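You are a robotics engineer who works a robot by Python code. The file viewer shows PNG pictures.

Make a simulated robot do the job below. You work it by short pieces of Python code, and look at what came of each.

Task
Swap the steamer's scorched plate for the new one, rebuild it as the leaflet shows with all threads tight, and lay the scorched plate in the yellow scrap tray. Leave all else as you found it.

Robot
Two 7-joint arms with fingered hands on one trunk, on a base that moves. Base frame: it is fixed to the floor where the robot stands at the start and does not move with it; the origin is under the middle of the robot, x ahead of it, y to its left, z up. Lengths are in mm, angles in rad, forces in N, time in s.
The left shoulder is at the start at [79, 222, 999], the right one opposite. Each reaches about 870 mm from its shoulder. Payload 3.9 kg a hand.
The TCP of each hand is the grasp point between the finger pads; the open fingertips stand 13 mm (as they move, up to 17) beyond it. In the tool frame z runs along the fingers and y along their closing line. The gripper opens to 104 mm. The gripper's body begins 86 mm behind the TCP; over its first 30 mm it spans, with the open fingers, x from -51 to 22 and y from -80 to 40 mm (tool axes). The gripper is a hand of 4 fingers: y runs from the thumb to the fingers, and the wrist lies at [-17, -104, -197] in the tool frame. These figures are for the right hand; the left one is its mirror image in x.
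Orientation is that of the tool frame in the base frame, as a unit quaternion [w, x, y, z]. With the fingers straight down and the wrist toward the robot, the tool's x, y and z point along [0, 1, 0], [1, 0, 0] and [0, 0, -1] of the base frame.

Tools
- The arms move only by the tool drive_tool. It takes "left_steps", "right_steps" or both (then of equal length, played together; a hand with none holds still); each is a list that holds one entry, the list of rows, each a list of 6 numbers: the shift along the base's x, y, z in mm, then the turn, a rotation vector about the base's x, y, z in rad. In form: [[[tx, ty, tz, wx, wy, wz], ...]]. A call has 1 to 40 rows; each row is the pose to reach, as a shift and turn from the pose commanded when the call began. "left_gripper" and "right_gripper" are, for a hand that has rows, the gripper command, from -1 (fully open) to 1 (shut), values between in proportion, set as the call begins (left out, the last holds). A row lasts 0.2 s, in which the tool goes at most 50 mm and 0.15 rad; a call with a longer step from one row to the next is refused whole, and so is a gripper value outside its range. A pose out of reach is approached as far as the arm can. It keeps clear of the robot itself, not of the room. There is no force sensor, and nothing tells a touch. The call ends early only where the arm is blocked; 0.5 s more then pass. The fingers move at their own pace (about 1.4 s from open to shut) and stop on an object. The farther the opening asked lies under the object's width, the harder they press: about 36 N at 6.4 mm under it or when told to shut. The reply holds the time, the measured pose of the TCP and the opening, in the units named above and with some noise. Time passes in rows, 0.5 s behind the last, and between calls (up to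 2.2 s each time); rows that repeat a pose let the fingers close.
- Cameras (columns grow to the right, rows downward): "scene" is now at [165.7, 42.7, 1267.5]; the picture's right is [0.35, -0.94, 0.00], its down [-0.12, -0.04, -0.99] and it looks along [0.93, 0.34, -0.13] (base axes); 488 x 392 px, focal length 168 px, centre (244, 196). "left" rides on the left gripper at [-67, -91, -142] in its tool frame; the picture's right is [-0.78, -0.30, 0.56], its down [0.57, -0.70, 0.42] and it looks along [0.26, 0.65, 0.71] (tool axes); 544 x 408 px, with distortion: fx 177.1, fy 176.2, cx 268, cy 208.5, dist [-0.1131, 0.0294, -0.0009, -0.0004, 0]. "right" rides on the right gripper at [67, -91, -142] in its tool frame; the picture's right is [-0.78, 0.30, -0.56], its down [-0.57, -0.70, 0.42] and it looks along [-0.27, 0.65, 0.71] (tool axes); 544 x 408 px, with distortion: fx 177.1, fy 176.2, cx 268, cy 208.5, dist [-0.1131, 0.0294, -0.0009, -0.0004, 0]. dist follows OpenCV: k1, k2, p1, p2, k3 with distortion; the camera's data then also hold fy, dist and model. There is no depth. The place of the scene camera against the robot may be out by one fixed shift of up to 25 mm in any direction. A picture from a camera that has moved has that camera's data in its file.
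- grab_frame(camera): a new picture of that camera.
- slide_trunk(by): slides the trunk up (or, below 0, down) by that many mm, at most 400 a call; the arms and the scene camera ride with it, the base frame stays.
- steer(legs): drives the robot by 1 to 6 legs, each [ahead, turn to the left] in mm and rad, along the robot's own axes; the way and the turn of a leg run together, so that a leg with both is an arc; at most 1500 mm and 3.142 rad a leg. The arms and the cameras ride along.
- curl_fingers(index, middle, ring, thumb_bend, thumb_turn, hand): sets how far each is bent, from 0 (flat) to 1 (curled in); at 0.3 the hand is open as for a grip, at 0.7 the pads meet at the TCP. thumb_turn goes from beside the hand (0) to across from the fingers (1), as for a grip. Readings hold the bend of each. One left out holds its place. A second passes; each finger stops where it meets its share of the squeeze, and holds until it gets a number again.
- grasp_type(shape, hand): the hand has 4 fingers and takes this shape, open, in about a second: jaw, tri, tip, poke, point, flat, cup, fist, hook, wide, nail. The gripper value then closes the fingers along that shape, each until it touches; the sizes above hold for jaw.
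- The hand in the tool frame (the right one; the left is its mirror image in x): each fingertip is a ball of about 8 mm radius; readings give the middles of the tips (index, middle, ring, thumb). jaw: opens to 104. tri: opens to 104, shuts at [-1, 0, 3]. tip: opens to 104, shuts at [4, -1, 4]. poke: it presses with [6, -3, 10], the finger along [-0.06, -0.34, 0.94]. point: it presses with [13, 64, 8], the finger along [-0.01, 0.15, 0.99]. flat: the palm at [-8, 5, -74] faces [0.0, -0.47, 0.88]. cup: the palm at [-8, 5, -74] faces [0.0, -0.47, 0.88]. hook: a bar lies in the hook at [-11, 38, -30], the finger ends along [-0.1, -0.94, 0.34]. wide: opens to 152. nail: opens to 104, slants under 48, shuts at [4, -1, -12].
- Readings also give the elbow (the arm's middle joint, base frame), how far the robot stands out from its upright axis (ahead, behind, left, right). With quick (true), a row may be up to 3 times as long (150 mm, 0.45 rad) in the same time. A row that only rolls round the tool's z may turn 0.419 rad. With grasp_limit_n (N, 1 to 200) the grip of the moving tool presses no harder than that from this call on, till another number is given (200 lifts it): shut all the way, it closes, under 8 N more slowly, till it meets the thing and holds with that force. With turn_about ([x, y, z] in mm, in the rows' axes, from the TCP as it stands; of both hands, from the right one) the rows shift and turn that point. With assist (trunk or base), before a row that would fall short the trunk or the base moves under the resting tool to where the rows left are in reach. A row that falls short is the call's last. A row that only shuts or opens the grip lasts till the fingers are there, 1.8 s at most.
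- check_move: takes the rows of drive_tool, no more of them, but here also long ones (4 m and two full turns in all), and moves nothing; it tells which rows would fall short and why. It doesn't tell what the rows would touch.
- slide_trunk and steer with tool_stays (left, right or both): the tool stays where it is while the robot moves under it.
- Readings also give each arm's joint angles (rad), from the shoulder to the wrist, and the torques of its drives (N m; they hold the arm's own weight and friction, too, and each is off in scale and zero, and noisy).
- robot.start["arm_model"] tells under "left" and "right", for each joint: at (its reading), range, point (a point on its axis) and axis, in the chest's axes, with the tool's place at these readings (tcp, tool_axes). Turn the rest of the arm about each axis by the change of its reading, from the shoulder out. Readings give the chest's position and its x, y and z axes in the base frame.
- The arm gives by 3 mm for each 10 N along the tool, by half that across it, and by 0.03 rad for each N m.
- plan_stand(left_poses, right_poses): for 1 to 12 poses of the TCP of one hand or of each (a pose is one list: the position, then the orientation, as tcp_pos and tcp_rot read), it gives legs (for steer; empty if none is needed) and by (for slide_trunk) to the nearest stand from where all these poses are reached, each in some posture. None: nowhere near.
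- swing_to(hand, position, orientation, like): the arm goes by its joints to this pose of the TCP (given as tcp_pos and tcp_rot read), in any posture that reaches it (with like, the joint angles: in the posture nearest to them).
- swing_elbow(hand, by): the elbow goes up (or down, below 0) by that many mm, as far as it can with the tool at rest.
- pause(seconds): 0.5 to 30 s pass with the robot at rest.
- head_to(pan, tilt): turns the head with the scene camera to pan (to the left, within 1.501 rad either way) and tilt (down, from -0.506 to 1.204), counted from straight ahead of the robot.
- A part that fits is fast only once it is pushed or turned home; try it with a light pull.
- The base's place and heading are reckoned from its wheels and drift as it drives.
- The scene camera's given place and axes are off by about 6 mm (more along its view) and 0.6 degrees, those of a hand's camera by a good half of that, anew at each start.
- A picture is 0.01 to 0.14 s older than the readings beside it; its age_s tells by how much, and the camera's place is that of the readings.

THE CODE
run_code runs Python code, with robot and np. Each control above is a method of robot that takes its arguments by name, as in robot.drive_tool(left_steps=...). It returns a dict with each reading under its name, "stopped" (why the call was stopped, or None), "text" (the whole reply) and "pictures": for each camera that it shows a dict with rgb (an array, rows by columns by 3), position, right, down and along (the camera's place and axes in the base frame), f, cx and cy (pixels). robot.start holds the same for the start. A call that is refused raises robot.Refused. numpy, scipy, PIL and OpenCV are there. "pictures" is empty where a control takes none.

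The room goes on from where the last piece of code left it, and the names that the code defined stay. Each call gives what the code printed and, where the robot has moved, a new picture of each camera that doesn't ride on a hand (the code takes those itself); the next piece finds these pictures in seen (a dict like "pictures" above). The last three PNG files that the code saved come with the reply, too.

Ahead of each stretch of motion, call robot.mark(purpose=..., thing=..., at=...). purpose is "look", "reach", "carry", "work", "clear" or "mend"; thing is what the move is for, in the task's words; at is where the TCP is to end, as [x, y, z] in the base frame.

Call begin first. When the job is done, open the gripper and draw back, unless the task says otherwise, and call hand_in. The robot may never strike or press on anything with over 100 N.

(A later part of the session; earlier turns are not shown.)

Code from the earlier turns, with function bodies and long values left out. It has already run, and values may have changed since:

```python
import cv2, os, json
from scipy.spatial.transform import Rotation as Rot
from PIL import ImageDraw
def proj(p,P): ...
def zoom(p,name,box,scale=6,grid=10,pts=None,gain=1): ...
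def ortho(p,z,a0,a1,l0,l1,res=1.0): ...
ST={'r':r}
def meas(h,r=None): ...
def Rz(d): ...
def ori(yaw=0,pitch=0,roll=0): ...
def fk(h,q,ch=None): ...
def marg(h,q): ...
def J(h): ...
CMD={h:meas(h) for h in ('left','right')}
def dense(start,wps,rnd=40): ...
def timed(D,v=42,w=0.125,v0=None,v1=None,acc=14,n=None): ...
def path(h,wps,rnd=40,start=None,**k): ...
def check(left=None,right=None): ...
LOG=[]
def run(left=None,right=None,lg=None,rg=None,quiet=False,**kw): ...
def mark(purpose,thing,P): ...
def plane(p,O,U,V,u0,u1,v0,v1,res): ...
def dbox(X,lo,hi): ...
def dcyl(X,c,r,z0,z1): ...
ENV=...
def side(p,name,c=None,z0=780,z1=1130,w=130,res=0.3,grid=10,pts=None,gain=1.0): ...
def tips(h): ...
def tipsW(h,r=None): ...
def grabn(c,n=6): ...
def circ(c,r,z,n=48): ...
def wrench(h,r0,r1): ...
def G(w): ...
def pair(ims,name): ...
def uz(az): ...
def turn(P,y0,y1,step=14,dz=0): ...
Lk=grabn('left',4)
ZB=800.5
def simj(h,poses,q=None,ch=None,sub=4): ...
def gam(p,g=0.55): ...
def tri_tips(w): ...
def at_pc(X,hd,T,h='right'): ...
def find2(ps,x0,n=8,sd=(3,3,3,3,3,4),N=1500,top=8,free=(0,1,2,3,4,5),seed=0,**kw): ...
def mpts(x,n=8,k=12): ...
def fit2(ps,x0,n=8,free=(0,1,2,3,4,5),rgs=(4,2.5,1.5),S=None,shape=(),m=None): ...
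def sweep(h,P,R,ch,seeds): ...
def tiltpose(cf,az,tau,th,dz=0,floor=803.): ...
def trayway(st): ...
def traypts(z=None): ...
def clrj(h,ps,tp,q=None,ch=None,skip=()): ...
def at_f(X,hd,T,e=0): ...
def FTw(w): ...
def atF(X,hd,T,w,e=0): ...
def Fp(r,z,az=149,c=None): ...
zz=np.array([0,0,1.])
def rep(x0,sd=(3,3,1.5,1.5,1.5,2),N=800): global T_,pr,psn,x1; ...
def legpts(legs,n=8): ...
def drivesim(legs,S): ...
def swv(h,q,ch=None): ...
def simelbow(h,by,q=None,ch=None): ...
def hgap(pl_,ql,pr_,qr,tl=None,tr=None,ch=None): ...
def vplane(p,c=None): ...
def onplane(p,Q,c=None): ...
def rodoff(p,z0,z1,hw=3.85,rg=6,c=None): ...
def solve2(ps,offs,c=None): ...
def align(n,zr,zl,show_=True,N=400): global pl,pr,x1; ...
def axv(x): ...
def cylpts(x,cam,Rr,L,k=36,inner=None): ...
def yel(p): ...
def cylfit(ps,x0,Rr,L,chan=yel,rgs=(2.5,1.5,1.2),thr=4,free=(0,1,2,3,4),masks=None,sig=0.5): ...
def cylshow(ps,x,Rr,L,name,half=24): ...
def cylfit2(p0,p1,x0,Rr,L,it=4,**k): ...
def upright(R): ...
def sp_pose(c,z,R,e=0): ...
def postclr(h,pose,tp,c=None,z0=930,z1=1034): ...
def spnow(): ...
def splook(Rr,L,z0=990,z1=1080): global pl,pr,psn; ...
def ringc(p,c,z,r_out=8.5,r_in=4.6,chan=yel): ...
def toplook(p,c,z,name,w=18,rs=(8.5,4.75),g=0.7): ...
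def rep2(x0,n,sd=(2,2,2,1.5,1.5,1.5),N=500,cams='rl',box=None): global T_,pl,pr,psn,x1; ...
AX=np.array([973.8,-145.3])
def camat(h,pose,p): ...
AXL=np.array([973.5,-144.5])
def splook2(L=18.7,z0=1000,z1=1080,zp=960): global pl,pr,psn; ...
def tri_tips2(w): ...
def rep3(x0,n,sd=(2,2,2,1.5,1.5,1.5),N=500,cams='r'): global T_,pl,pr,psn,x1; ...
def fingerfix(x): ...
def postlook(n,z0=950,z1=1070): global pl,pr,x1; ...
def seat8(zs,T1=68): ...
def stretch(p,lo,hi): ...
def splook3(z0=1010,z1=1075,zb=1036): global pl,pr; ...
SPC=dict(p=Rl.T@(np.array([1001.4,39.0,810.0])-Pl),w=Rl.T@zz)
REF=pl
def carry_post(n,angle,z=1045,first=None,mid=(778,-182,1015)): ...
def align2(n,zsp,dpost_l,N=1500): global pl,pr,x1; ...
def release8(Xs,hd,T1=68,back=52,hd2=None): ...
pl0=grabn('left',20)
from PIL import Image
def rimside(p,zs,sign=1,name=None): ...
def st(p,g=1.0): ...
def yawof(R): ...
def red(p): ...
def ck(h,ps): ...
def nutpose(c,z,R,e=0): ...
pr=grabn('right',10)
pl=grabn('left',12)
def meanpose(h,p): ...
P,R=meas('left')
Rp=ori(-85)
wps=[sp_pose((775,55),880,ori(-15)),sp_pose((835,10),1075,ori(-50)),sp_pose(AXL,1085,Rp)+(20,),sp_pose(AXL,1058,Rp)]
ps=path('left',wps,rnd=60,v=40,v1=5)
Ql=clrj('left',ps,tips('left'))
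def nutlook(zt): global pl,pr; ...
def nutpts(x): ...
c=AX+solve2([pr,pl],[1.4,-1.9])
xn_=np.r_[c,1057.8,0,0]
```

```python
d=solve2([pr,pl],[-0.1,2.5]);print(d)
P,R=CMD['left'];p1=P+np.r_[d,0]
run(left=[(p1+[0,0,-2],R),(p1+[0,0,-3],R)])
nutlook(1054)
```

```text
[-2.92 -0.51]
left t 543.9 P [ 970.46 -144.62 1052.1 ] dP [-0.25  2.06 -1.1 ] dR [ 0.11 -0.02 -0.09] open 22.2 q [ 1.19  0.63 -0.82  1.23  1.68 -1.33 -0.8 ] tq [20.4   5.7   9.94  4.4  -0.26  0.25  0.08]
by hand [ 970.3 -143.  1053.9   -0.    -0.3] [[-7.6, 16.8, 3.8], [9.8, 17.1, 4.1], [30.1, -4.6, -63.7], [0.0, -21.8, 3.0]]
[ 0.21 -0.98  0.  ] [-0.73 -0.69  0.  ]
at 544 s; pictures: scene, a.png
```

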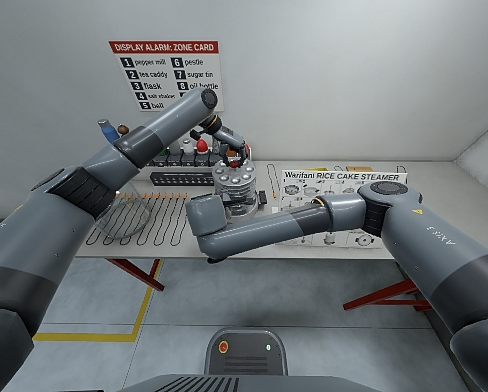

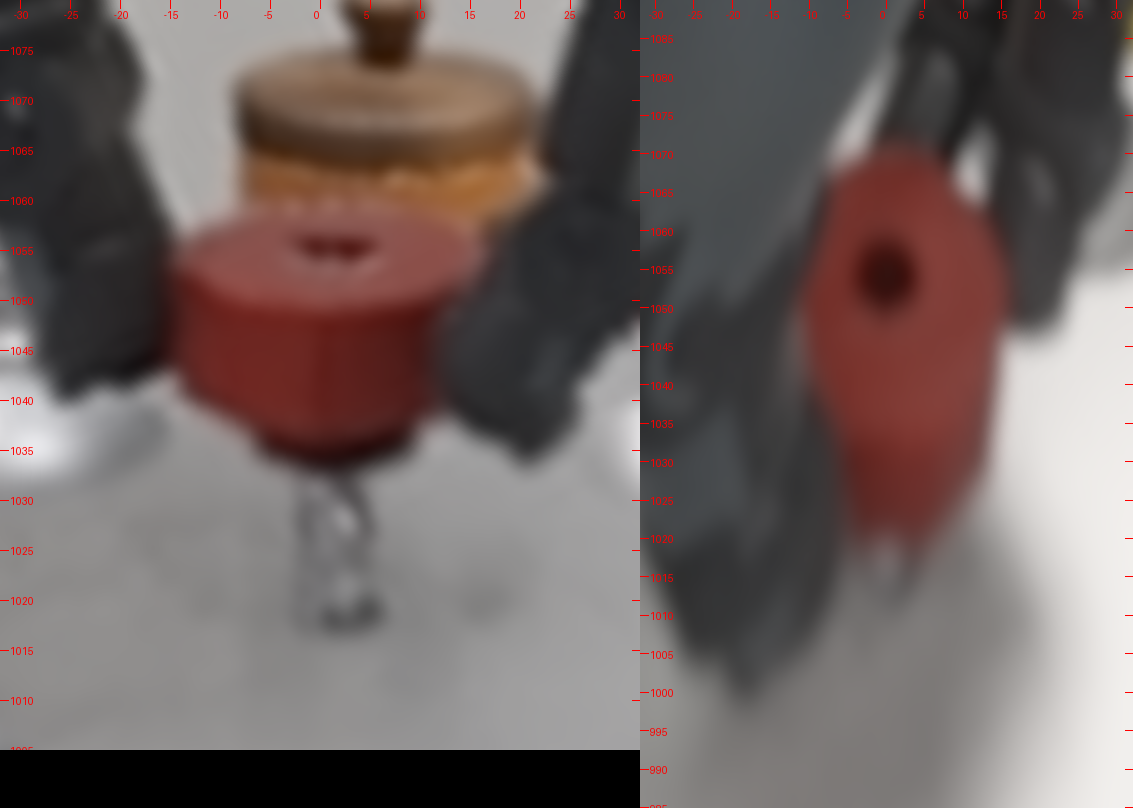

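```python
P,R=CMD['left'];p1=P+[-0.5,-0.1,0]
r0=ST['r'];run(left=[(p1+[0,0,z],R) for z in (-2,-4.5,-7,-9,-10.5)]);print(wrench('left',r0,ST['r']))
nutlook(1044)
```

```text
left t 545.2 P [ 970.6  -146.23 1040.9 ] dP [ 0.4   0.55 -1.8 ] dR [ 0.23 -0.04 -0.09] open 21.8 q [ 1.18  0.62 -0.82  1.23  1.67 -1.32 -0.8 ] tq [20.22  3.15  9.81  4.92  0.55  0.21  0.13]
(array([-1.8, -2.9, -0.8]), array([-0.18, -2.55, -0.13,  0.52,  0.81, -0.04,  0.05]))
by hand [ 970.5 -144.6 1042.7   -0.    -0.4] [[-7.6, 16.8, 3.8], [9.8, 17.1, 4.1], [30.0, -4.4, -64.3], [-0.6, -23.1, 3.3]]
[ 0.2  -0.98  0.  ] [-0.72 -0.69  0.  ]
at 545 s; pictures: scene, a.png
```

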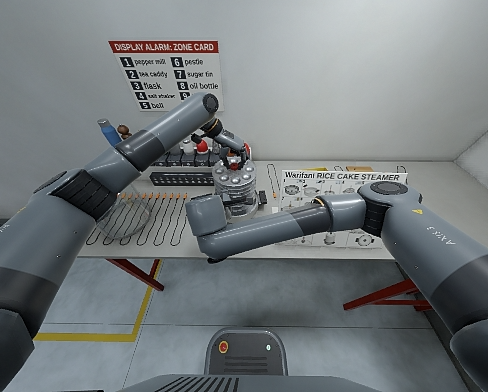

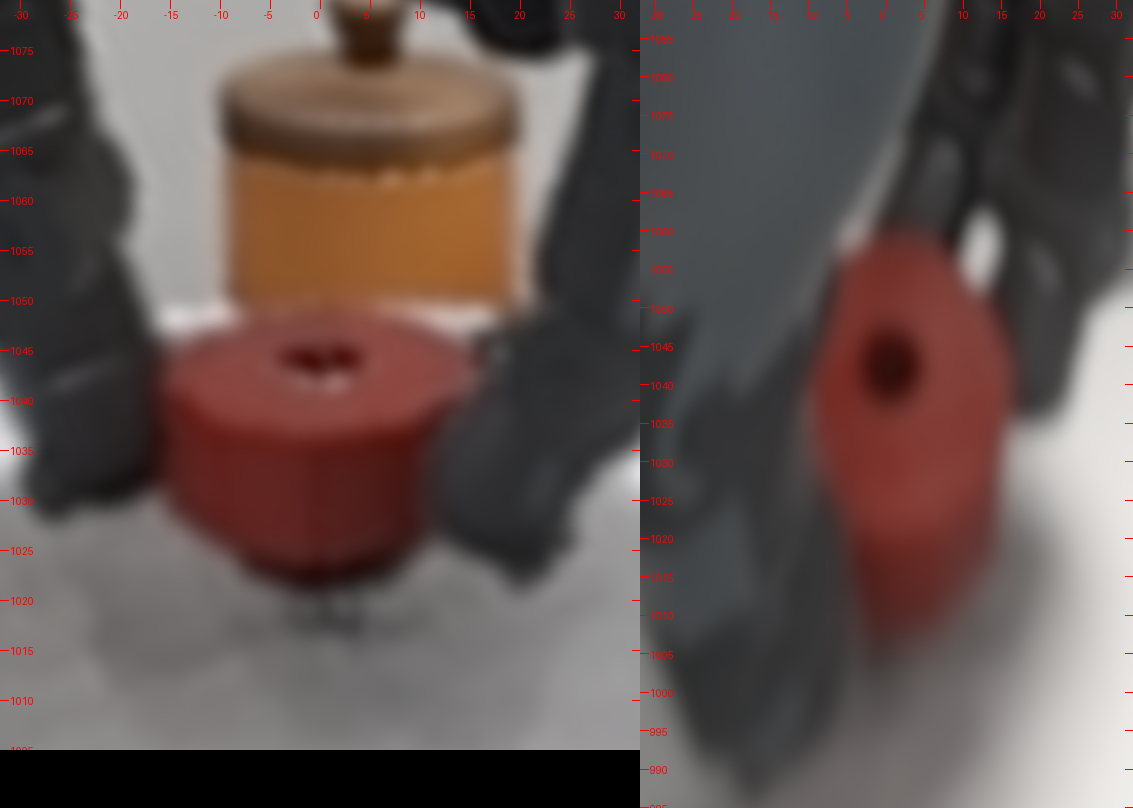

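```python
ims=[]
psn=grabn('scene',10)
for p in (pl0,pl,Lk,REF,psn,pr):
    im=Image.fromarray(ortho(stretch(p,5,150),848,900,1020,-70,20,0.3));d=ImageDraw.Draw(im)
    for a in range(900,1021,20):
        for l in range(-60,21,20):
            X=(20-l)/0.3;Y=(1020-a)/0.3;d.line([X-3,Y,X+3,Y],fill=(255,0,0));d.line([X,Y-3,X,Y+3],fill=(255,0,0))
    ims.append(im)
pair(ims[:3],'a.png');pair(ims[3:],'b.png')
```

```text
at 545 s; pictures: a.png, b.png
```

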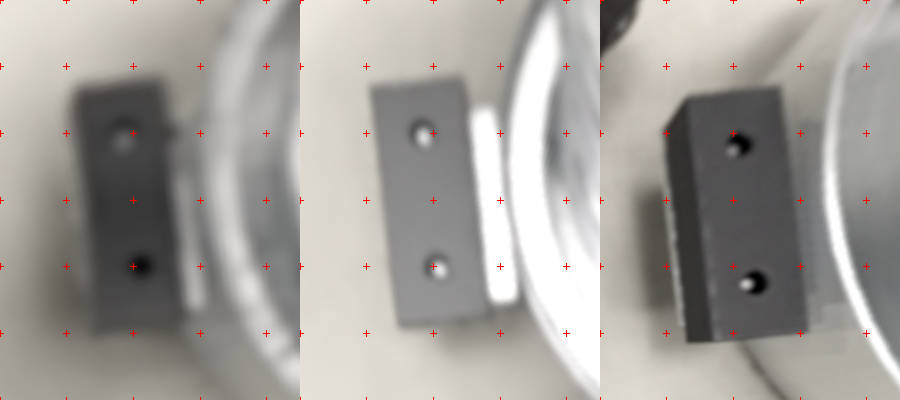

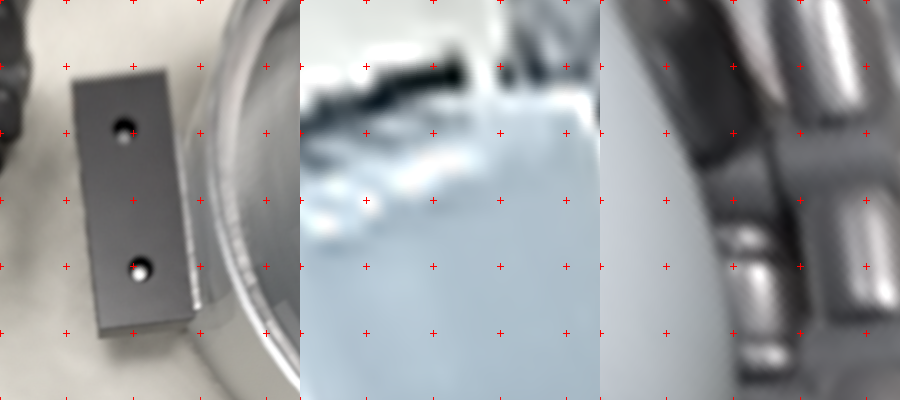

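```python
ENV['pot']=lambda X:dcyl(X,AX,104,ZB,847)
ENV['handle']=lambda X:dbox((X-np.r_[AX,0])@Rz(6.3),(-37,100,832),(37,139,848.5))
HP=np.array([942,-21.5,840.])
for hd_ in (170,178,185):
  for T in (60,68,76):
    P,R=at_pc(HP,hd_,T);ps=path('right',[at_pc((850,-70,965),hd_,78),at_pc(HP+50*uz(hd_)+3*zz,hd_,T),(P,R)],rnd=40,v=36)
    print(hd_,T,end=' ');Q=clrj('right',ps,tri_tips(28));print('   marg',round(min(marg('right',q) for q in Q),2),check(right=ps)[:60].split('\n')[0])
```

```text
170 60 least-motion 16.2 [ 1.41 -0.39 -2.07  0.44  1.56 -0.95 -1.62] {'bench': (13, 0, 8), 'pot': (14, 0, 8), 'stack': (22, 32, 8), 'handle': (3, 7, 8)}
   marg 0.01 right hand would fall short: row 8, 9 (row 8: the arm would 
170 68 least-motion 4.5 [ 1.34 -0.39 -2.01  0.48  1.23 -0.96 -1.45] {'bench': (11, 1, 8), 'pot': (12, 0, 8), 'stack': (30, 0, 8), 'handle': (5, 18, 8)}
   marg 0.01 right hand would fall short: row 8, 9 (row 8: the arm would 
170 76 least-motion 17.4 [ 1.33 -0.39 -2.17  0.52  1.14 -0.96 -1.26] {'bench': (5, 3, 8), 'pot': (11, 0, 8), 'stack': (29, 0, 8), 'handle': (6, 0, 7)}
   marg 0.01 right hand would fall short: row 7, 8, 9 (row 7: the arm wou
178 60 least-motion 0.2 [ 1.23 -0.33 -1.52  0.49  0.92 -1.05 -1.8 ] {'bench': (13, 0, 8), 'pot': (12, 0, 8), 'stack': (9, 32, 8), 'handle': (3, 7, 8)}
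   marg 0.07 right hand would fall short: row 9 (row 9: the arm would mee
178 68 least-motion 0.2 [ 1.18 -0.26 -1.61  0.65  0.73 -1.04 -1.59] {'bench': (11, 1, 8), 'pot': (11, 0, 8), 'stack': (29, 32, 8), 'handle': (5, 6, 7)}
   marg 0.14 right hand would fall short: row 9 (row 9: the arm would mee
178 76 least-motion 0.2 [ 1.14 -0.25 -1.7   0.67  0.57 -1.02 -1.43] {'bench': (5, 3, 8), 'pot': (10, 0, 8), 'stack': (28, 0, 8), 'handle': (6, 6, 7)}
   marg 0.15 right hand would fall short: row 9 (row 9: the arm would mee
185 60 least-motion 0.2 [ 1.21 -0.19 -1.53  0.72  0.88 -1.05 -1.83] {'bench': (13, 0, 8), 'pot': (10, 0, 8), 'stack': (-4, 32, 8), 'handle': (4, 18, 8)}
   marg 0.21 every row is in reach
185 68 least-motion 0.2 [ 1.17 -0.14 -1.61  0.83  0.7  -1.01 -1.64] {'bench': (11, 1, 8), 'pot': (10, 0, 8), 'stack': (16, 32, 8), 'handle': (5, 6, 7)}
   marg 0.26 every row is in reach
185 76 least-motion 0.2 [ 1.14 -0.13 -1.7   0.85  0.51 -0.99 -1.47] {'bench': (5, 3, 8), 'pot': (9, 0, 8), 'stack': (27, 0, 8), 'handle': (6, 6, 7)}
   marg 0.27 every row is in reach
at 545 s; pictures: scene
```

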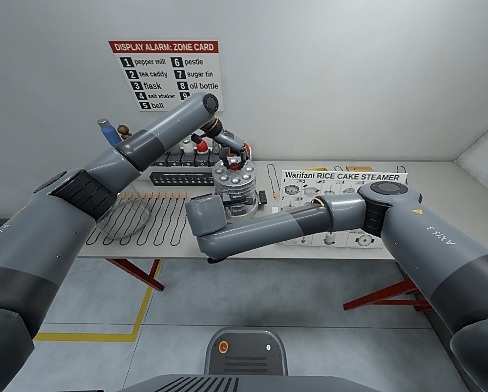

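```python
hdH,TH=184,71
HP=np.array([941,-21.5,840.5])
preH=at_pc(HP+32*uz(hdH)+0.5*zz,hdH,TH)
DR=dense(CMD['right'],[at_pc((850,-70,965),hdH,78),at_pc(HP+62*uz(hdH)+8*zz,hdH,TH),preH],40)
R_=timed(DR,v=36,v1=5)
Qr=clrj('right',R_,tri_tips(28));qr=Qr[-1];print(len(R_),fk('right',qr)[2].round(0))
AXN=np.array([971.8,-144.8])
P0=CMD['left'][0]
L1=turn(P0,-85,-112,step=14,dz=-1.5)
Lb=[L1[-1]]+turn(np.r_[AXN,1042],-112,85,step=21)
Lf=turn(np.r_[AXN,1042],85,-112,step=17)
Ql=clrj('left',L1+Lb+Lf,tri_tips(46)*[-1,1,1])
print(len(L1),len(Lb),len(Lf),[hgap(a,q,R_[-1],qr)[0] for a,q in zip(L1+Lb+Lf,Ql)])
Lall=L1+Lb+Lf;Rall=[CMD['right']]*len(L1)+R_;Rall+=[at_pc(HP,hdH,TH)]*(len(Lall)-len(Rall))
Qr2,_=simj('right',Rall);print([hgap(a,q,b,q2)[0] for a,q,b,q2 in zip(Lall,Ql,Rall,Qr2)])
print(len(Lall),check(left=Lall,right=Rall)[:500])
```

```text
least-motion 0.2 [ 1.13 -0.06 -1.65  1.03  0.56 -1.11 -1.48] {'bench': (10, 2, 7), 'pot': (22, 0, 7), 'stack': (36, 18, 0), 'handle': (8, 18, 7)}
8 [[ 383. -357. 1257.]
 [ 402. -423. 1269.]
 [ 476. -402. 1227.]
 [ 635. -327. 1123.]
 [ 675. -237. 1068.]
 [ 753.  -19. 1005.]
 [ 784.  -17.  959.]]
least-motion 0.2 [ 1.44  0.43 -1.03  0.69  1.99 -1.57 -1.44] {'stack': (11, 0, 2), 'post': (13, 18, 2)}
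4 13 14 [129, 130, 132, 131, 131, 132, 130, 129, 123, 113, 101, 89, 77, 67, 60, 94, 104, 105, 110, 116, 122, 122, 118, 117, 118, 121, 126, 132, 138, 134, 132]
[104, 94, 79, 68, 63, 74, 87, 97, 101, 102, 98, 89, 76, 63, 54, 85, 96, 97, 101, 104, 101, 97, 93, 91, 91, 94, 98, 103, 108, 107, 105]
31 every row is in reach
left fingertips at the last pose, as now bent (base frame): [[936.0, 257.0, 1037.0], [955.0, 258.0, 1037.0], [973.0, 279.0, 1105.0], [941.0, 297.0, 1038.0]]
right fingertips at the last pose, as now bent (base frame): [[865.0, 363.0, 826.0], [856.0, 380.0, 827.0], [804.0, 374.0, 865.0], [868.0, 374.0, 853.0]]
at 545 s; pictures: scene
```

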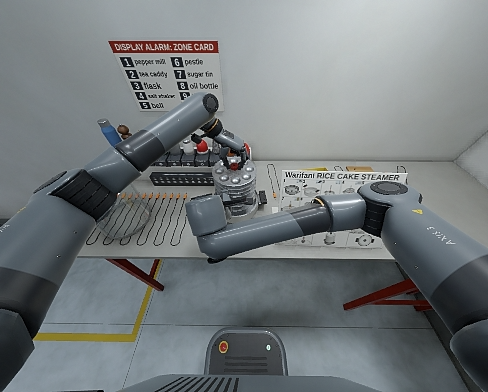

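```python
mark('work','red nut of the steamer',L1[-1][0])
r0=ST['r'];run(left=L1);print(wrench('left',r0,ST['r']))
nutlook(1043)
```

```text
left t 546.4 P [ 970.7  -145.06 1041.2 ] dP [0.49 1.72 0.  ] dR [-0.3  -0.12 -0.12] open 21.4 q [ 1.35  0.4  -0.8   0.74  1.76 -1.63 -1.4 ] tq [22.54  3.43  7.36  5.24  1.01 -0.34  0.1 ]
(array([-2.2,  0.7,  2.7]), array([ 2.32,  0.28, -2.45,  0.32,  0.46, -0.55, -0.03]))
by hand [ 971.3 -143.5 1043.    -0.2    0.2] [[-7.6, 16.8, 3.8], [9.8, 17.1, 4.1], [30.0, -4.4, -64.3], [-0.6, -23.1, 3.3]]
[ 0.2  -0.98  0.  ] [-0.95 -0.3   0.  ]
at 546 s; pictures: scene, a.png
```

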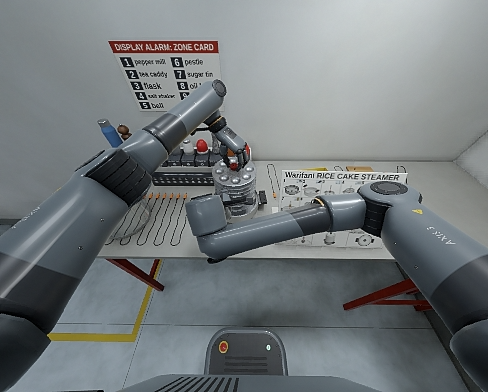

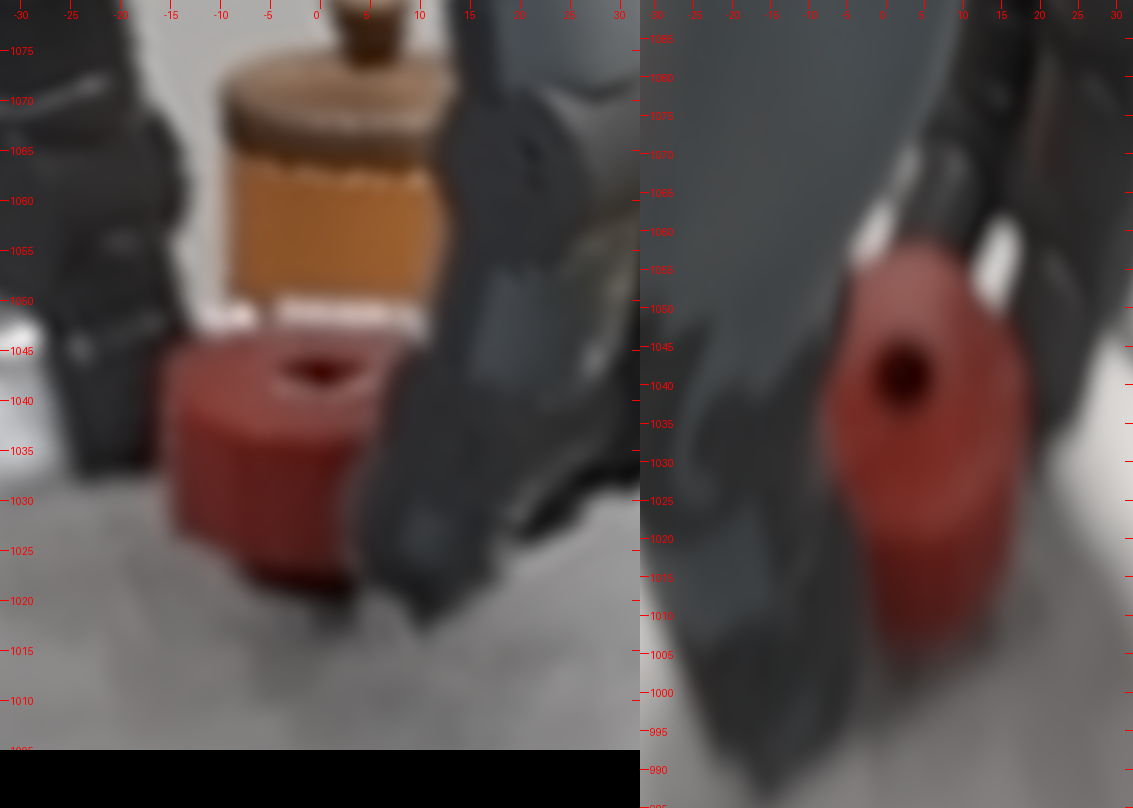

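```python
AXN=np.array([971.5,-145.5]);ZN=1041.5
Lb=[CMD['left']]*2+turn(np.r_[AXN,ZN],-112,80,step=21)
R_=timed(DR,v=36,v1=5);R_=R_+[R_[-1]]*(len(Lb)-len(R_))
t=check(left=Lb,right=R_);assert 'every row' in t,t
mark('reach','handle of the steamer pot',preH[0])
run(left=Lb,right=R_,lg=G(46),rg=G(28));print(tipsW('right').round(1),tipsW('left').round(1))
pr=grabn('right',12);pl=grabn('left',12)
Hc=np.array([[-37,111,848.5],[-37,139,848.5],[37,139,848.5],[37,111,848.5],[-37,111,833],[-37,139,833],[-20,125,848.5],[20,125,848.5]])@Rz(6.3).T+np.r_[AX,0]
u,v=proj(pr,[HP])[0].astype(int)
zoom(gam(pr,0.7),'a.png',(u-60,v-60,u+60,v+60),8,10,pts=np.r_[Hc,tipsW('right')])
side(gam(pl,0.8),'b.png',c=AX,z0=985,z1=1090,w=45,res=0.13,grid=5)
```

```text
left t 550.3 P [ 972.09 -145.37 1041.1 ] dP [ 0.59  0.13 -0.4 ] dR [ 0.14  0.08 -0.27] open 46.2 q [ 1.4   0.28 -1.2   1.06  0.92 -2.01  2.3 ] tq [20.82  3.95  8.02  1.83 -1.75 -0.47  0.04]
right t 550.3 P [906.38 -23.59 843.6 ] dP [0.88 1.4  1.87] dR [-0.07  0.26  0.15] open 26.6 q [ 1.19 -0.07 -1.7   1.03  0.64 -1.08 -1.45] tq [12.23  0.42  4.37  1.92 -0.32  0.02 -0.02]
[[904.2 -32.8 821.7]
 [901.4 -13.9 822.5]
 [855.5   2.9 868.5]
 [916.7 -22.8 864.7]] [[ 987.5 -117.7 1037.7]
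 [ 967.3 -112.5 1036.8]
 [ 940.9 -147.3 1095.9]
 [ 967.5 -176.5 1037.8]]
at 550 s; pictures: scene, a.png, b.png
```

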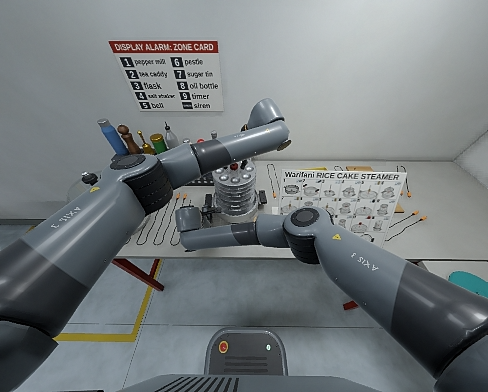

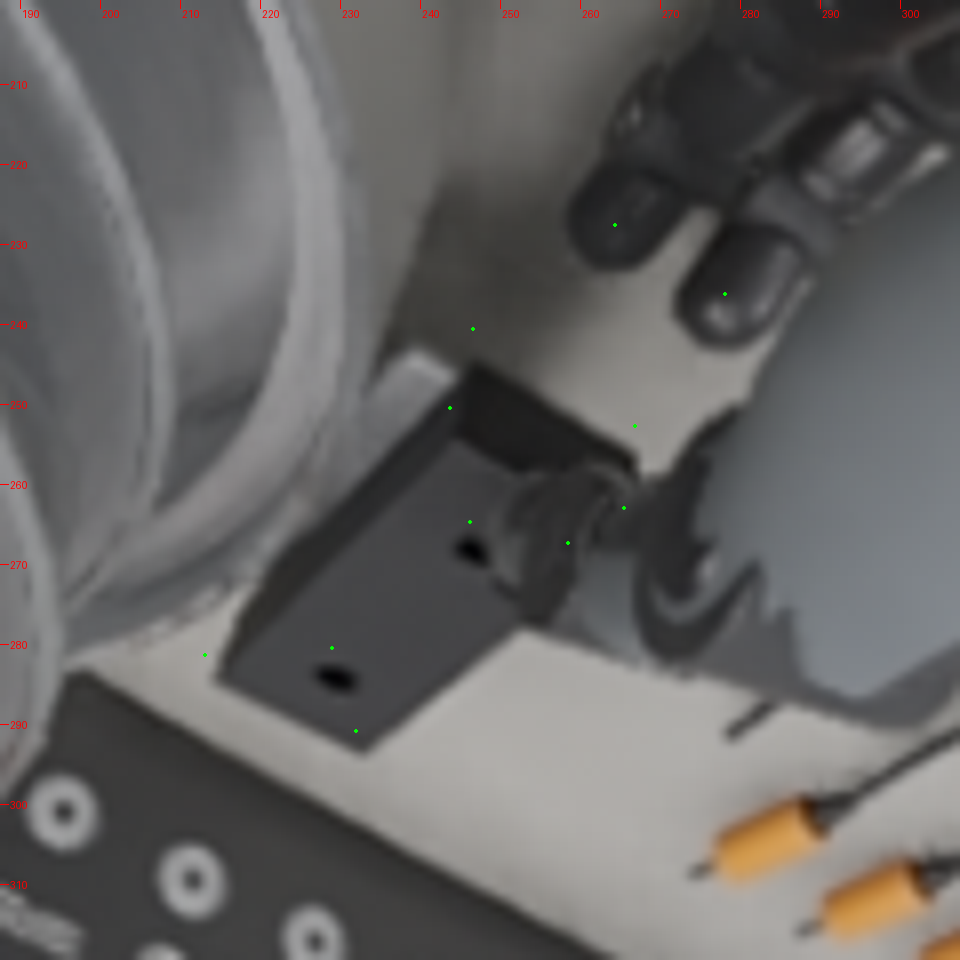

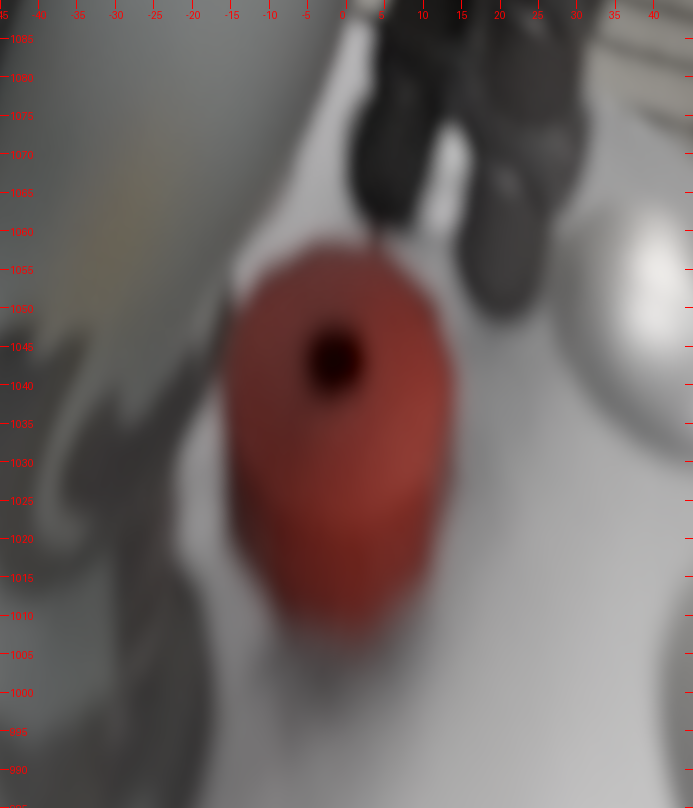

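```python
P,R=CMD['right'];tp=(P-34*uz(hdH)+[0,0,1.0],R)
ps=path('right',[tp],v=12,v0=6,v1=3);t=check(right=ps);assert 'every row' in t,t
mark('reach','handle of the steamer pot',tp[0])
r0=ST['r'];run(right=ps);print(wrench('right',r0,ST['r']),tipsW('right').round(1))
pr=grabn('right',12)
u,v=proj(pr,[HP])[0].astype(int)
zoom(gam(pr,0.7),'a.png',(u-60,v-60,u+60,v+60),8,10,pts=np.r_[Hc,tipsW('right')])
```

```text
right t 551.5 P [938.17 -20.24 845.  ] dP [-1.24  2.38  2.27] dR [-0.14  0.32 -0.02] open 27.2 q [ 1.23 -0.15 -1.72  0.83  0.74 -0.99 -1.54] tq [13.32  0.35  3.47  0.73 -0.56  0.16  0.05]
(array([1.7, 0.5, 0.2]), array([ 1.09, -0.07, -0.9 , -1.19, -0.24,  0.14,  0.07])) [[935.9 -29.5 823.1]
 [933.4  -9.1 822.2]
 [887.4   6.5 869.9]
 [948.5 -19.5 866.1]]
at 552 s; pictures: scene, a.png
```

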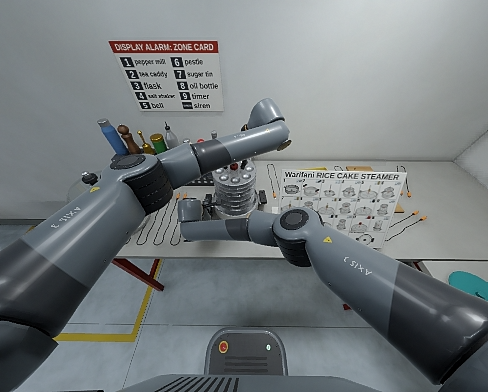

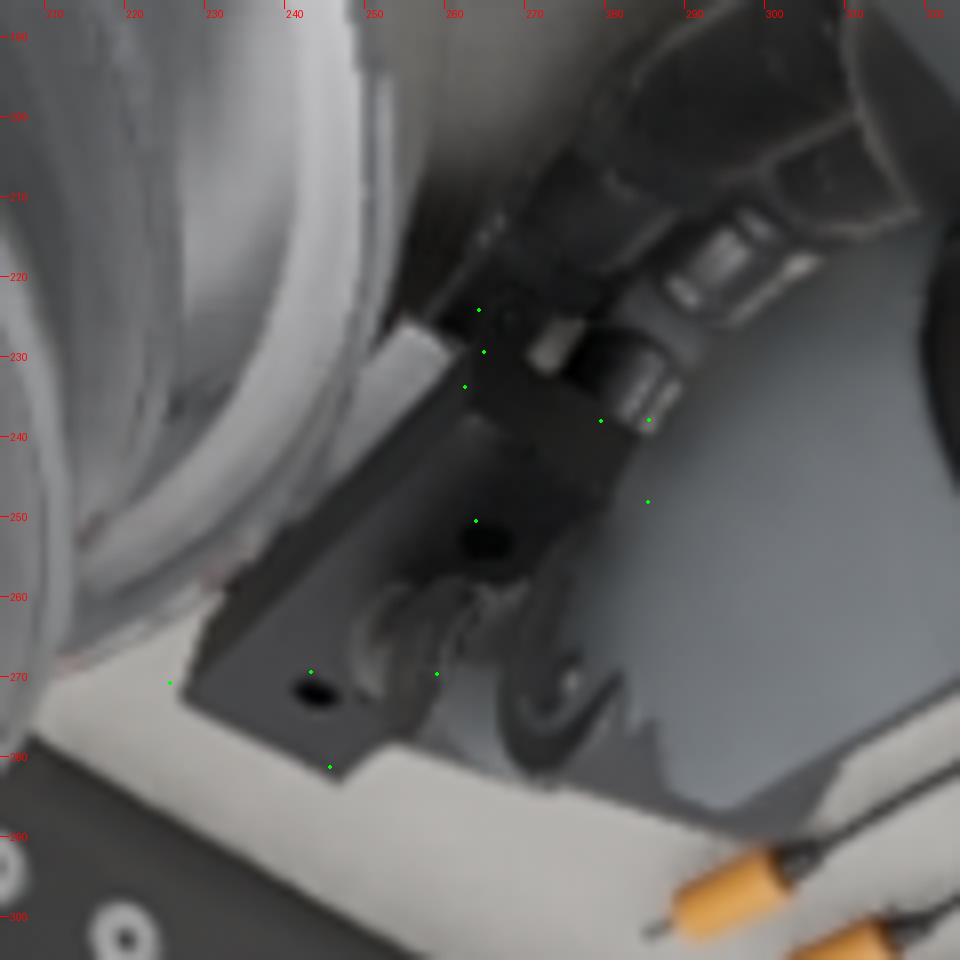

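```python
P,R=CMD['right'];p1=(P+[6,-3.5,-0.5],R)
ps=[(P+[4,-2.3,-0.3],R),p1,p1,p1];t=check(right=ps);assert 'every row' in t,t
r0=ST['r'];run(right=ps,rg=1,grasp_limit_n=25);print(wrench('right',r0,ST['r']),tipsW('right').round(1),ST['r']['right_fingertips'])
pr=grabn('right',12);pl=grabn('left',12)
u,v=proj(pr,[HP])[0].astype(int)
zoom(gam(pr,0.7),'a.png',(u-60,v-60,u+60,v+60),8,10,pts=np.r_[Hc,tipsW('right')])
side(gam(pl,0.8),'b.png',c=AX,z0=985,z1=1090,w=45,res=0.13,grid=5)
```

```text
right t 552.8 P [945.51 -24.38 840.6 ] dP [ 0.1   1.74 -1.63] dR [-0.3  -0.29  0.05] open 15.2 q [ 1.22 -0.15 -1.73  0.81  0.73 -0.97 -1.54] tq [15.76  0.69  4.75  0.28 -1.09 -0.26  0.  ]
(array([-1.2, -1.3,  5.4]), array([ 2.44,  0.34,  1.28, -0.45, -0.53, -0.42, -0.05])) [[946.2 -32.3 828.8]
 [944.2 -12.8 828.2]
 [894.5   2.3 864.9]
 [954.9 -22.3 860.1]] [[7.9, 11.2, 3.9], [-11.7, 11.8, 3.5], [-30.1, -7.4, -54.3], [-1.3, -21.5, 2.7]]
at 554 s; pictures: scene, a.png, b.png
```

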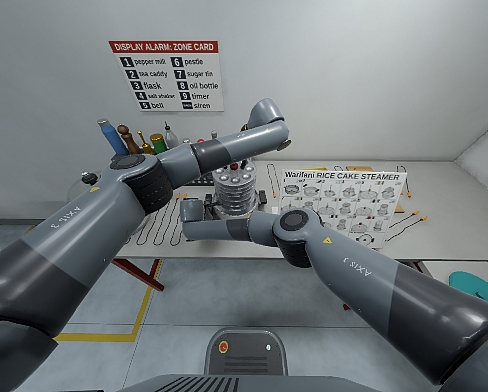

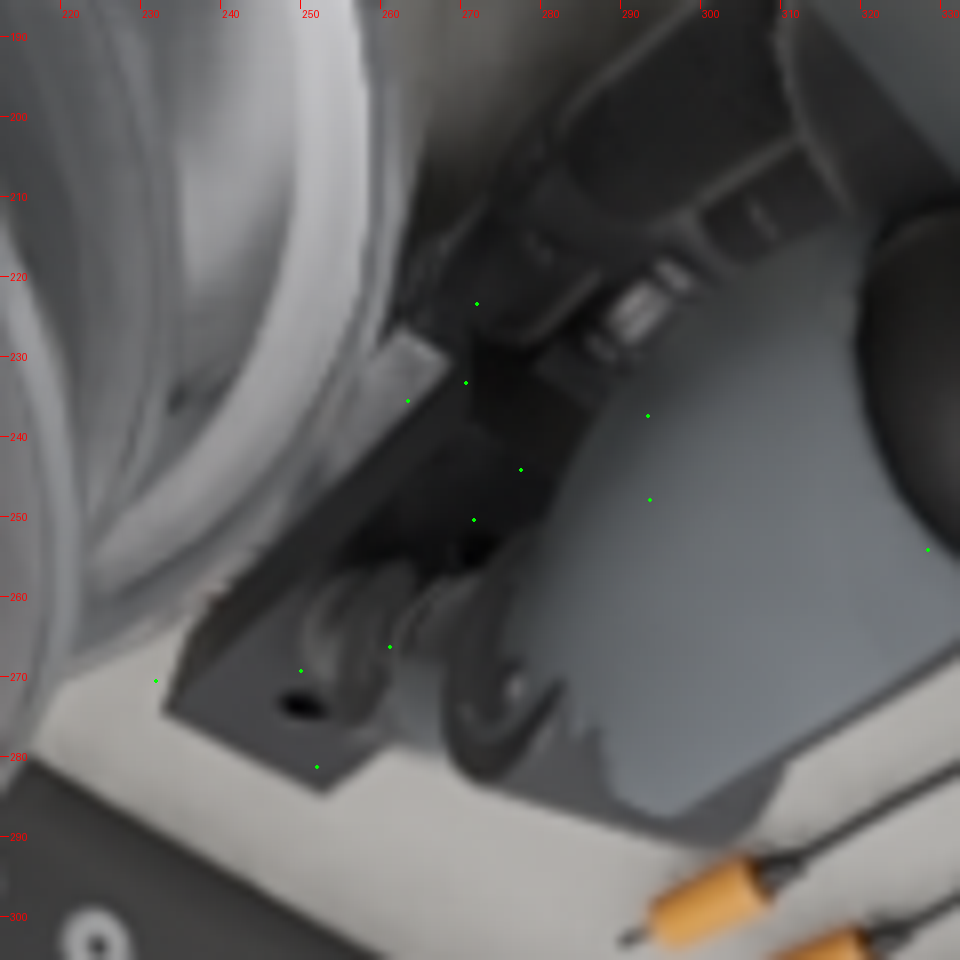

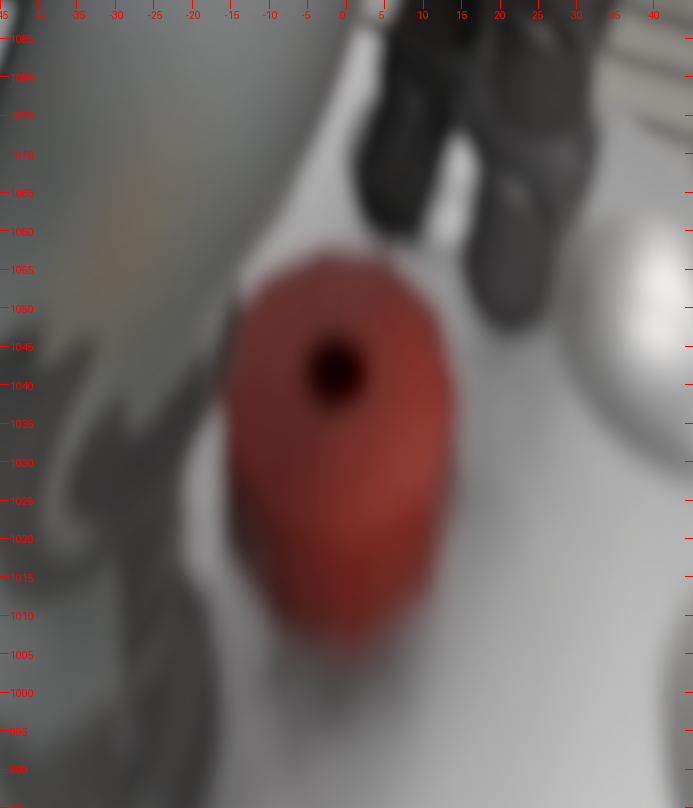

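```python
X7=np.r_[AX,1019.3,0,0,52.3]
def nutz(show=None):
    global pl,X7
    pl=grabn('left',12)
    x,inf=find2([pl],X7,8,sd=(1.5,1.5,1,.5,.5,3),N=300,top=3)
    x,inf=fit2([pl],np.r_[x[:2],1019.3,0,0,x[5]],8,(0,1,5),rgs=(3,2,1.5))
    res=0.1;n3,V=vplane(pl,x[:2]);a=plane(pl,np.r_[x[:2],0],zz,V,1031,1051,-8,8,res).astype(np.float32)[...,0]
    a=cv2.GaussianBlur(a,(0,0),8);w=np.clip((a.min()+0.45*(np.median(a)-a.min()))-a,0,None);ii,jj=np.mgrid[:a.shape[0],:a.shape[1]]
    z=1051-(w*ii).sum()/w.sum()*res;lat=-8+(w*jj).sum()/w.sum()*res
    print('plate',x.round(1),inf,'nut top',round(float(z),2),'lat',round(float(lat),2));X7[5]=x[5]
    if show: side(gam(pl,0.8),show,c=x[:2],z0=960,z1=1090,w=70,res=0.18,grid=10,pts=mpts(x,8))
    return z,x
def circum(h='left'):
    T=tipsW(h)[[0,1,3]];A=2*(T[1:,:2]-T[0,:2]);b=(T[1:,:2]**2).sum(1)-(T[0,:2]**2).sum();c=np.linalg.solve(A,b);return c.round(1),round(float(np.linalg.norm(T[0,:2]-c)),1),T[:,2].round(1)
def grip_turn(y0=80,y1=-112,dz=-0.8,force=14,step=17):
    P=CMD['left'][0]
    ps=[CMD['left']]*2+turn(P,y0,y1,step=step,dz=dz);t=check(left=ps);assert 'every row' in t,t
    mark('work','red nut of the steamer',ps[-1][0])
    r=run(left=ps,lg=1,grasp_limit_n=force);print(r['left_fingertips'],circum())
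def swing_back(z,y0=-112,y1=80):
    ps=[CMD['left']]+turn(np.r_[AXN,z],y0,y1,step=22);t=check(left=ps);assert 'every row' in t,t
    mark('reach','red nut of the steamer',ps[-1][0])
    run(left=ps,lg=G(46))
nutz()
grip_turn(dz=-1.5)
nutz('a.png')
```

```text
plate [ 972.8 -145.9 1019.3    0.     0.    52. ] {'med': 0.55, 'n': 166, 'good': 74} nut top 1041.73 lat -0.35
left t 562.7 P [ 970.09 -144.23 1038.8 ] dP [-1.41  1.27 -1.2 ] dR [-0.35 -0.22 -0.23] open 22.4 q [ 1.4   0.43 -0.95  0.71  1.91 -1.58 -1.44] tq [20.09  2.42  6.58  3.92  1.02 -0.46  0.09]
[[-8.4, 18.2, 2.9], [10.3, 17.0, 3.3], [30.0, -5.6, -63.1], [0.7, -20.9, 3.5]] (array([ 970.1, -143.7]), 20.4, array([1035.9, 1035.6, 1035.2]))
plate [ 976.8 -148.6 1019.3    0.     0.    55.6] {'med': 0.48, 'n': 111, 'good': 58} nut top 1037.04 lat 1.44
at 563 s; pictures: scene, a.png
```

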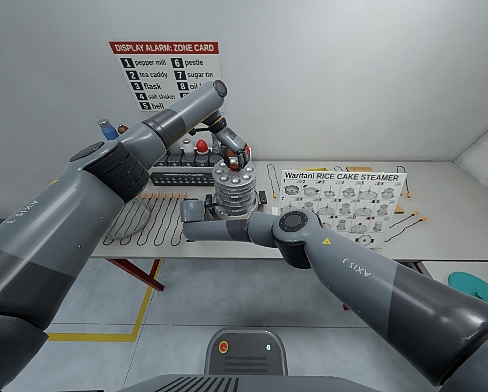

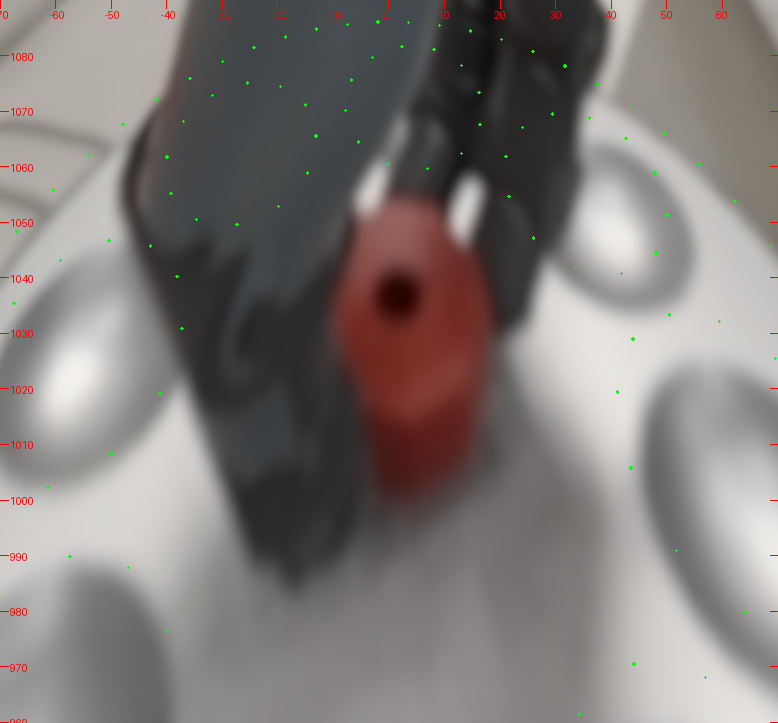

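```python
swing_back(1040.5)
nutz('a.png')
print(LOG[-1]['clock'],LOG[-2]['clock'],LOG[-3]['clock'])
```

```text
left t 569.1 P [ 969.72 -144.06 1038.3 ] dP [-1.78  1.44 -2.2 ] dR [0.03 0.11 0.07] open 45.6 q [ 1.45  0.32 -1.3   1.09  1.05 -1.97  2.35] tq [20.97  5.2   8.51  1.4  -1.76 -0.56  0.03]
plate [ 972.9 -145.3 1019.3    0.     0.    52. ] {'med': 0.48, 'n': 163, 'good': 88} nut top 1041.23 lat -0.53
569.1 562.7 552.8
at 570 s; pictures: scene, a.png
```

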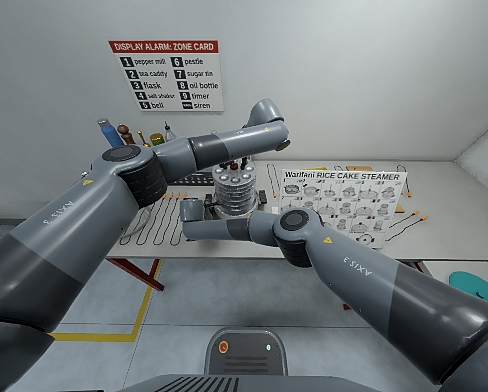

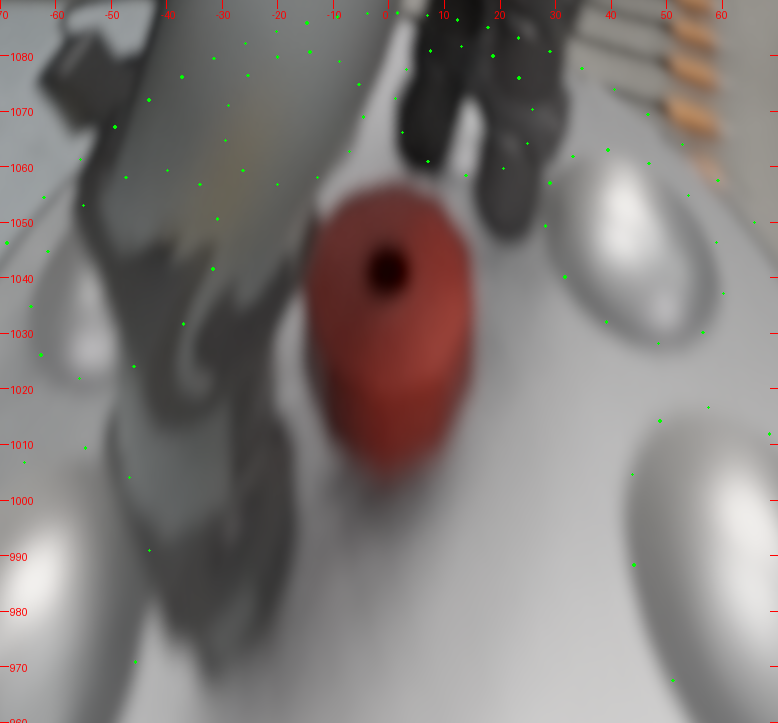

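```python
for z in (1039.9,1039.3,1038.7):
    grip_turn(dz=-0.8)
    swing_back(z)
    zt,x=nutz('a.png')
    if abs(x[5]-52)>4: break
```

```text
left t 576.3 P [ 973.29 -145.15 1037.3 ] dP [ 1.79  0.35 -2.4 ] dR [-0.6  -0.24 -0.35] open 20.0 q [ 1.44  0.43 -1.02  0.68  1.98 -1.57 -1.46] tq [20.62  3.75  6.3   3.47  0.83 -1.19  0.19]
[[-8.2, 19.6, 5.5], [10.9, 15.6, 2.6], [30.0, -5.2, -64.1], [-0.4, -22.0, 3.4]] (array([ 971.3, -143.4]), 21.2, array([1031.9, 1034.9, 1033.7]))
left t 580.3 P [ 971.62 -144.49 1037.4 ] dP [ 0.12  1.01 -2.5 ] dR [ 0.08 -0.14  0.07] open 46.0 q [ 1.49  0.33 -1.38  1.09  1.12 -1.93  2.37] tq [20.32  4.74  8.7   0.43 -1.64 -0.48  0.08]
plate [ 971.2 -145.8 1019.3    0.     0.    51.9] {'med': 0.41, 'n': 168, 'good': 101} nut top 1040.69 lat -0.28
left t 587.4 P [ 971.95 -144.97 1037.5 ] dP [ 0.45  0.53 -1.6 ] dR [-0.39 -0.33 -0.23] open 21.8 q [ 1.43  0.43 -1.05  0.69  2.   -1.55 -1.46] tq [20.8   3.96  6.69  3.13  1.01 -1.18  0.19]
[[-7.5, 19.4, 4.0], [10.9, 15.5, 4.1], [30.1, -4.9, -63.8], [0.3, -20.7, 2.7]] (array([ 970.2, -143.9]), 20.5, array([1033.5, 1033.6, 1034.7]))
left t 591.4 P [ 970.62 -144.03 1038.  ] dP [-0.88  1.47 -1.3 ] dR [-0.36 -0.01  0.18] open 46.2 q [ 1.5   0.35 -1.4   1.11  1.16 -1.92  2.39] tq [20.3   4.77  8.45  0.22 -1.62 -0.55  0.05]
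plate [ 970.4 -146.5 1019.3    0.     0.    52. ] {'med': 0.4, 'n': 180, 'good': 110} nut top 1040.46 lat -0.34
left t 598.2 P [ 972.87 -147.27 1037.1 ] dP [ 1.37 -1.77 -1.4 ] dR [-0.41 -0.07 -0.23] open 21.2 q [ 1.44  0.44 -1.06  0.69  2.02 -1.55 -1.46] tq [20.74  4.51  6.47  3.13  0.92 -1.25  0.2 ]
[[-8.0, 18.3, 3.7], [10.5, 16.6, 2.0], [29.4, -3.6, -65.1], [0.3, -20.8, 2.7]] (array([ 972.7, -146.7]), 20.3, array([1033.5, 1035.2, 1034.3]))
left t 602.4 P [ 971.02 -144.11 1037.2 ] dP [-0.48  1.39 -1.5 ] dR [-0.07 -0.22 -0.16] open 45.6 q [ 1.51  0.34 -1.42  1.1   1.17 -1.9   2.39] tq [20.86  5.22  8.45  0.26 -1.81 -0.46  0.04]
plate [ 970.7 -145.3 1019.3    0.     0.    51.8] {'med': 0.41, 'n': 170, 'good': 105} nut top 1039.82 lat -0.19
at 603 s; pictures: scene, a.png
```

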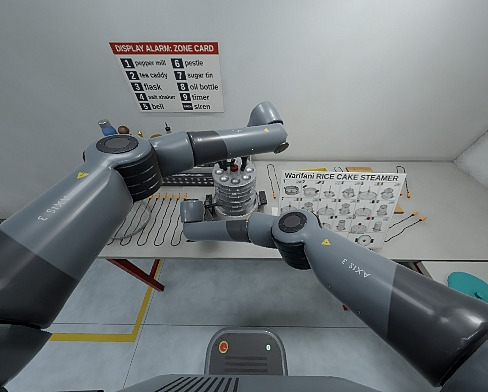

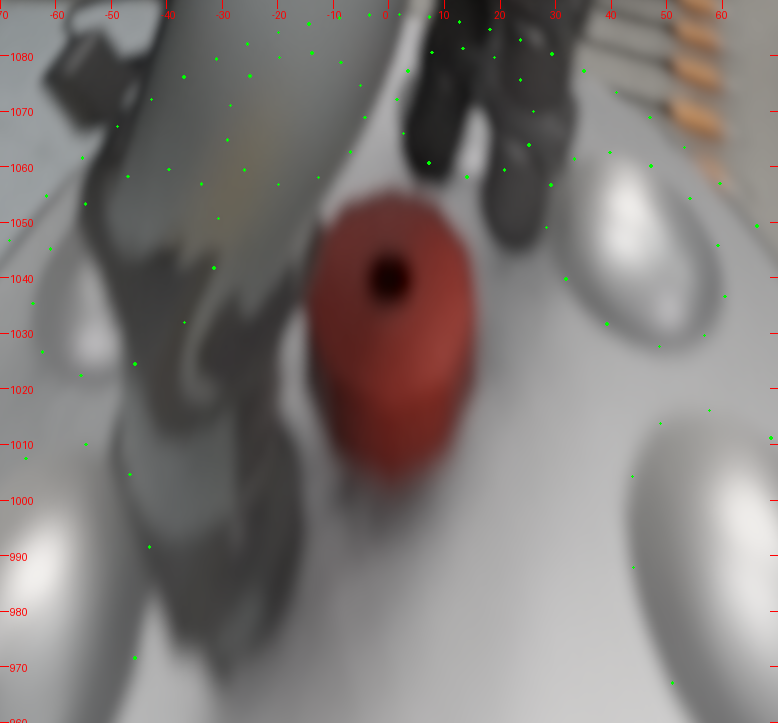

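```python
AXN=np.array([971.0,-145.3])
for z in (1038.2,1037.7):
    grip_turn(dz=-0.7)
    swing_back(z)
    zt,x=nutz('a.png')
    if abs(x[5]-52)>4: break
```

```text
left t 609.7 P [ 970.42 -144.71 1035.5 ] dP [-1.08  0.79 -2.5 ] dR [-0.03 -0.36 -0.35] open 20.7 q [ 1.46  0.44 -1.11  0.68  2.06 -1.54 -1.47] tq [22.31  6.64  6.86  1.88 -0.12 -0.15  0.07]
[[-8.4, 17.2, 3.6], [11.4, 16.3, 3.5], [29.3, -4.4, -65.0], [0.0, -22.2, 2.6]] (array([ 971.6, -143.6]), 20.7, array([1031.8, 1032. , 1032.9]))
left t 613.7 P [ 971.04 -143.35 1037.5 ] dP [ 0.04  1.95 -0.7 ] dR [ 0.    0.   -0.16] open 45.5 q [ 1.55  0.35 -1.47  1.11  1.23 -1.88  2.4 ] tq [20.13  5.46  8.9  -0.35 -1.67 -0.6   0.03]
plate [ 971.3 -145.6 1019.3    0.     0.    51.9] {'med': 0.29, 'n': 177, 'good': 128} nut top 1039.56 lat -0.1
left t 621.0 P [ 974.44 -143.37 1035.  ] dP [ 3.44  1.93 -2.5 ] dR [-0.6  -0.24 -0.12] open 22.9 q [ 1.45  0.44 -1.09  0.67  2.04 -1.54 -1.47] tq [21.22  3.36  6.68  3.24  0.96 -0.97  0.18]
[[-8.4, 20.9, 4.2], [11.5, 16.7, 3.1], [29.7, -4.0, -63.8], [0.0, -20.4, 2.7]] (array([ 972.1, -143.1]), 21.2, array([1030.9, 1032.1, 1032.1]))
left t 625.8 P [ 970.7  -145.28 1037.  ] dP [-0.3   0.02 -0.7 ] dR [ 0.    0.   -0.27] open 46.4 q [ 1.56  0.35 -1.5   1.11  1.25 -1.86  2.41] tq [20.73  6.15  8.55 -0.56 -1.65 -0.57  0.09]
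plate [ 970.6 -145.8 1019.3    0.     0.    51.8] {'med': 0.32, 'n': 173, 'good': 128} nut top 1038.66 lat -0.07
at 626 s; pictures: scene, a.png
```

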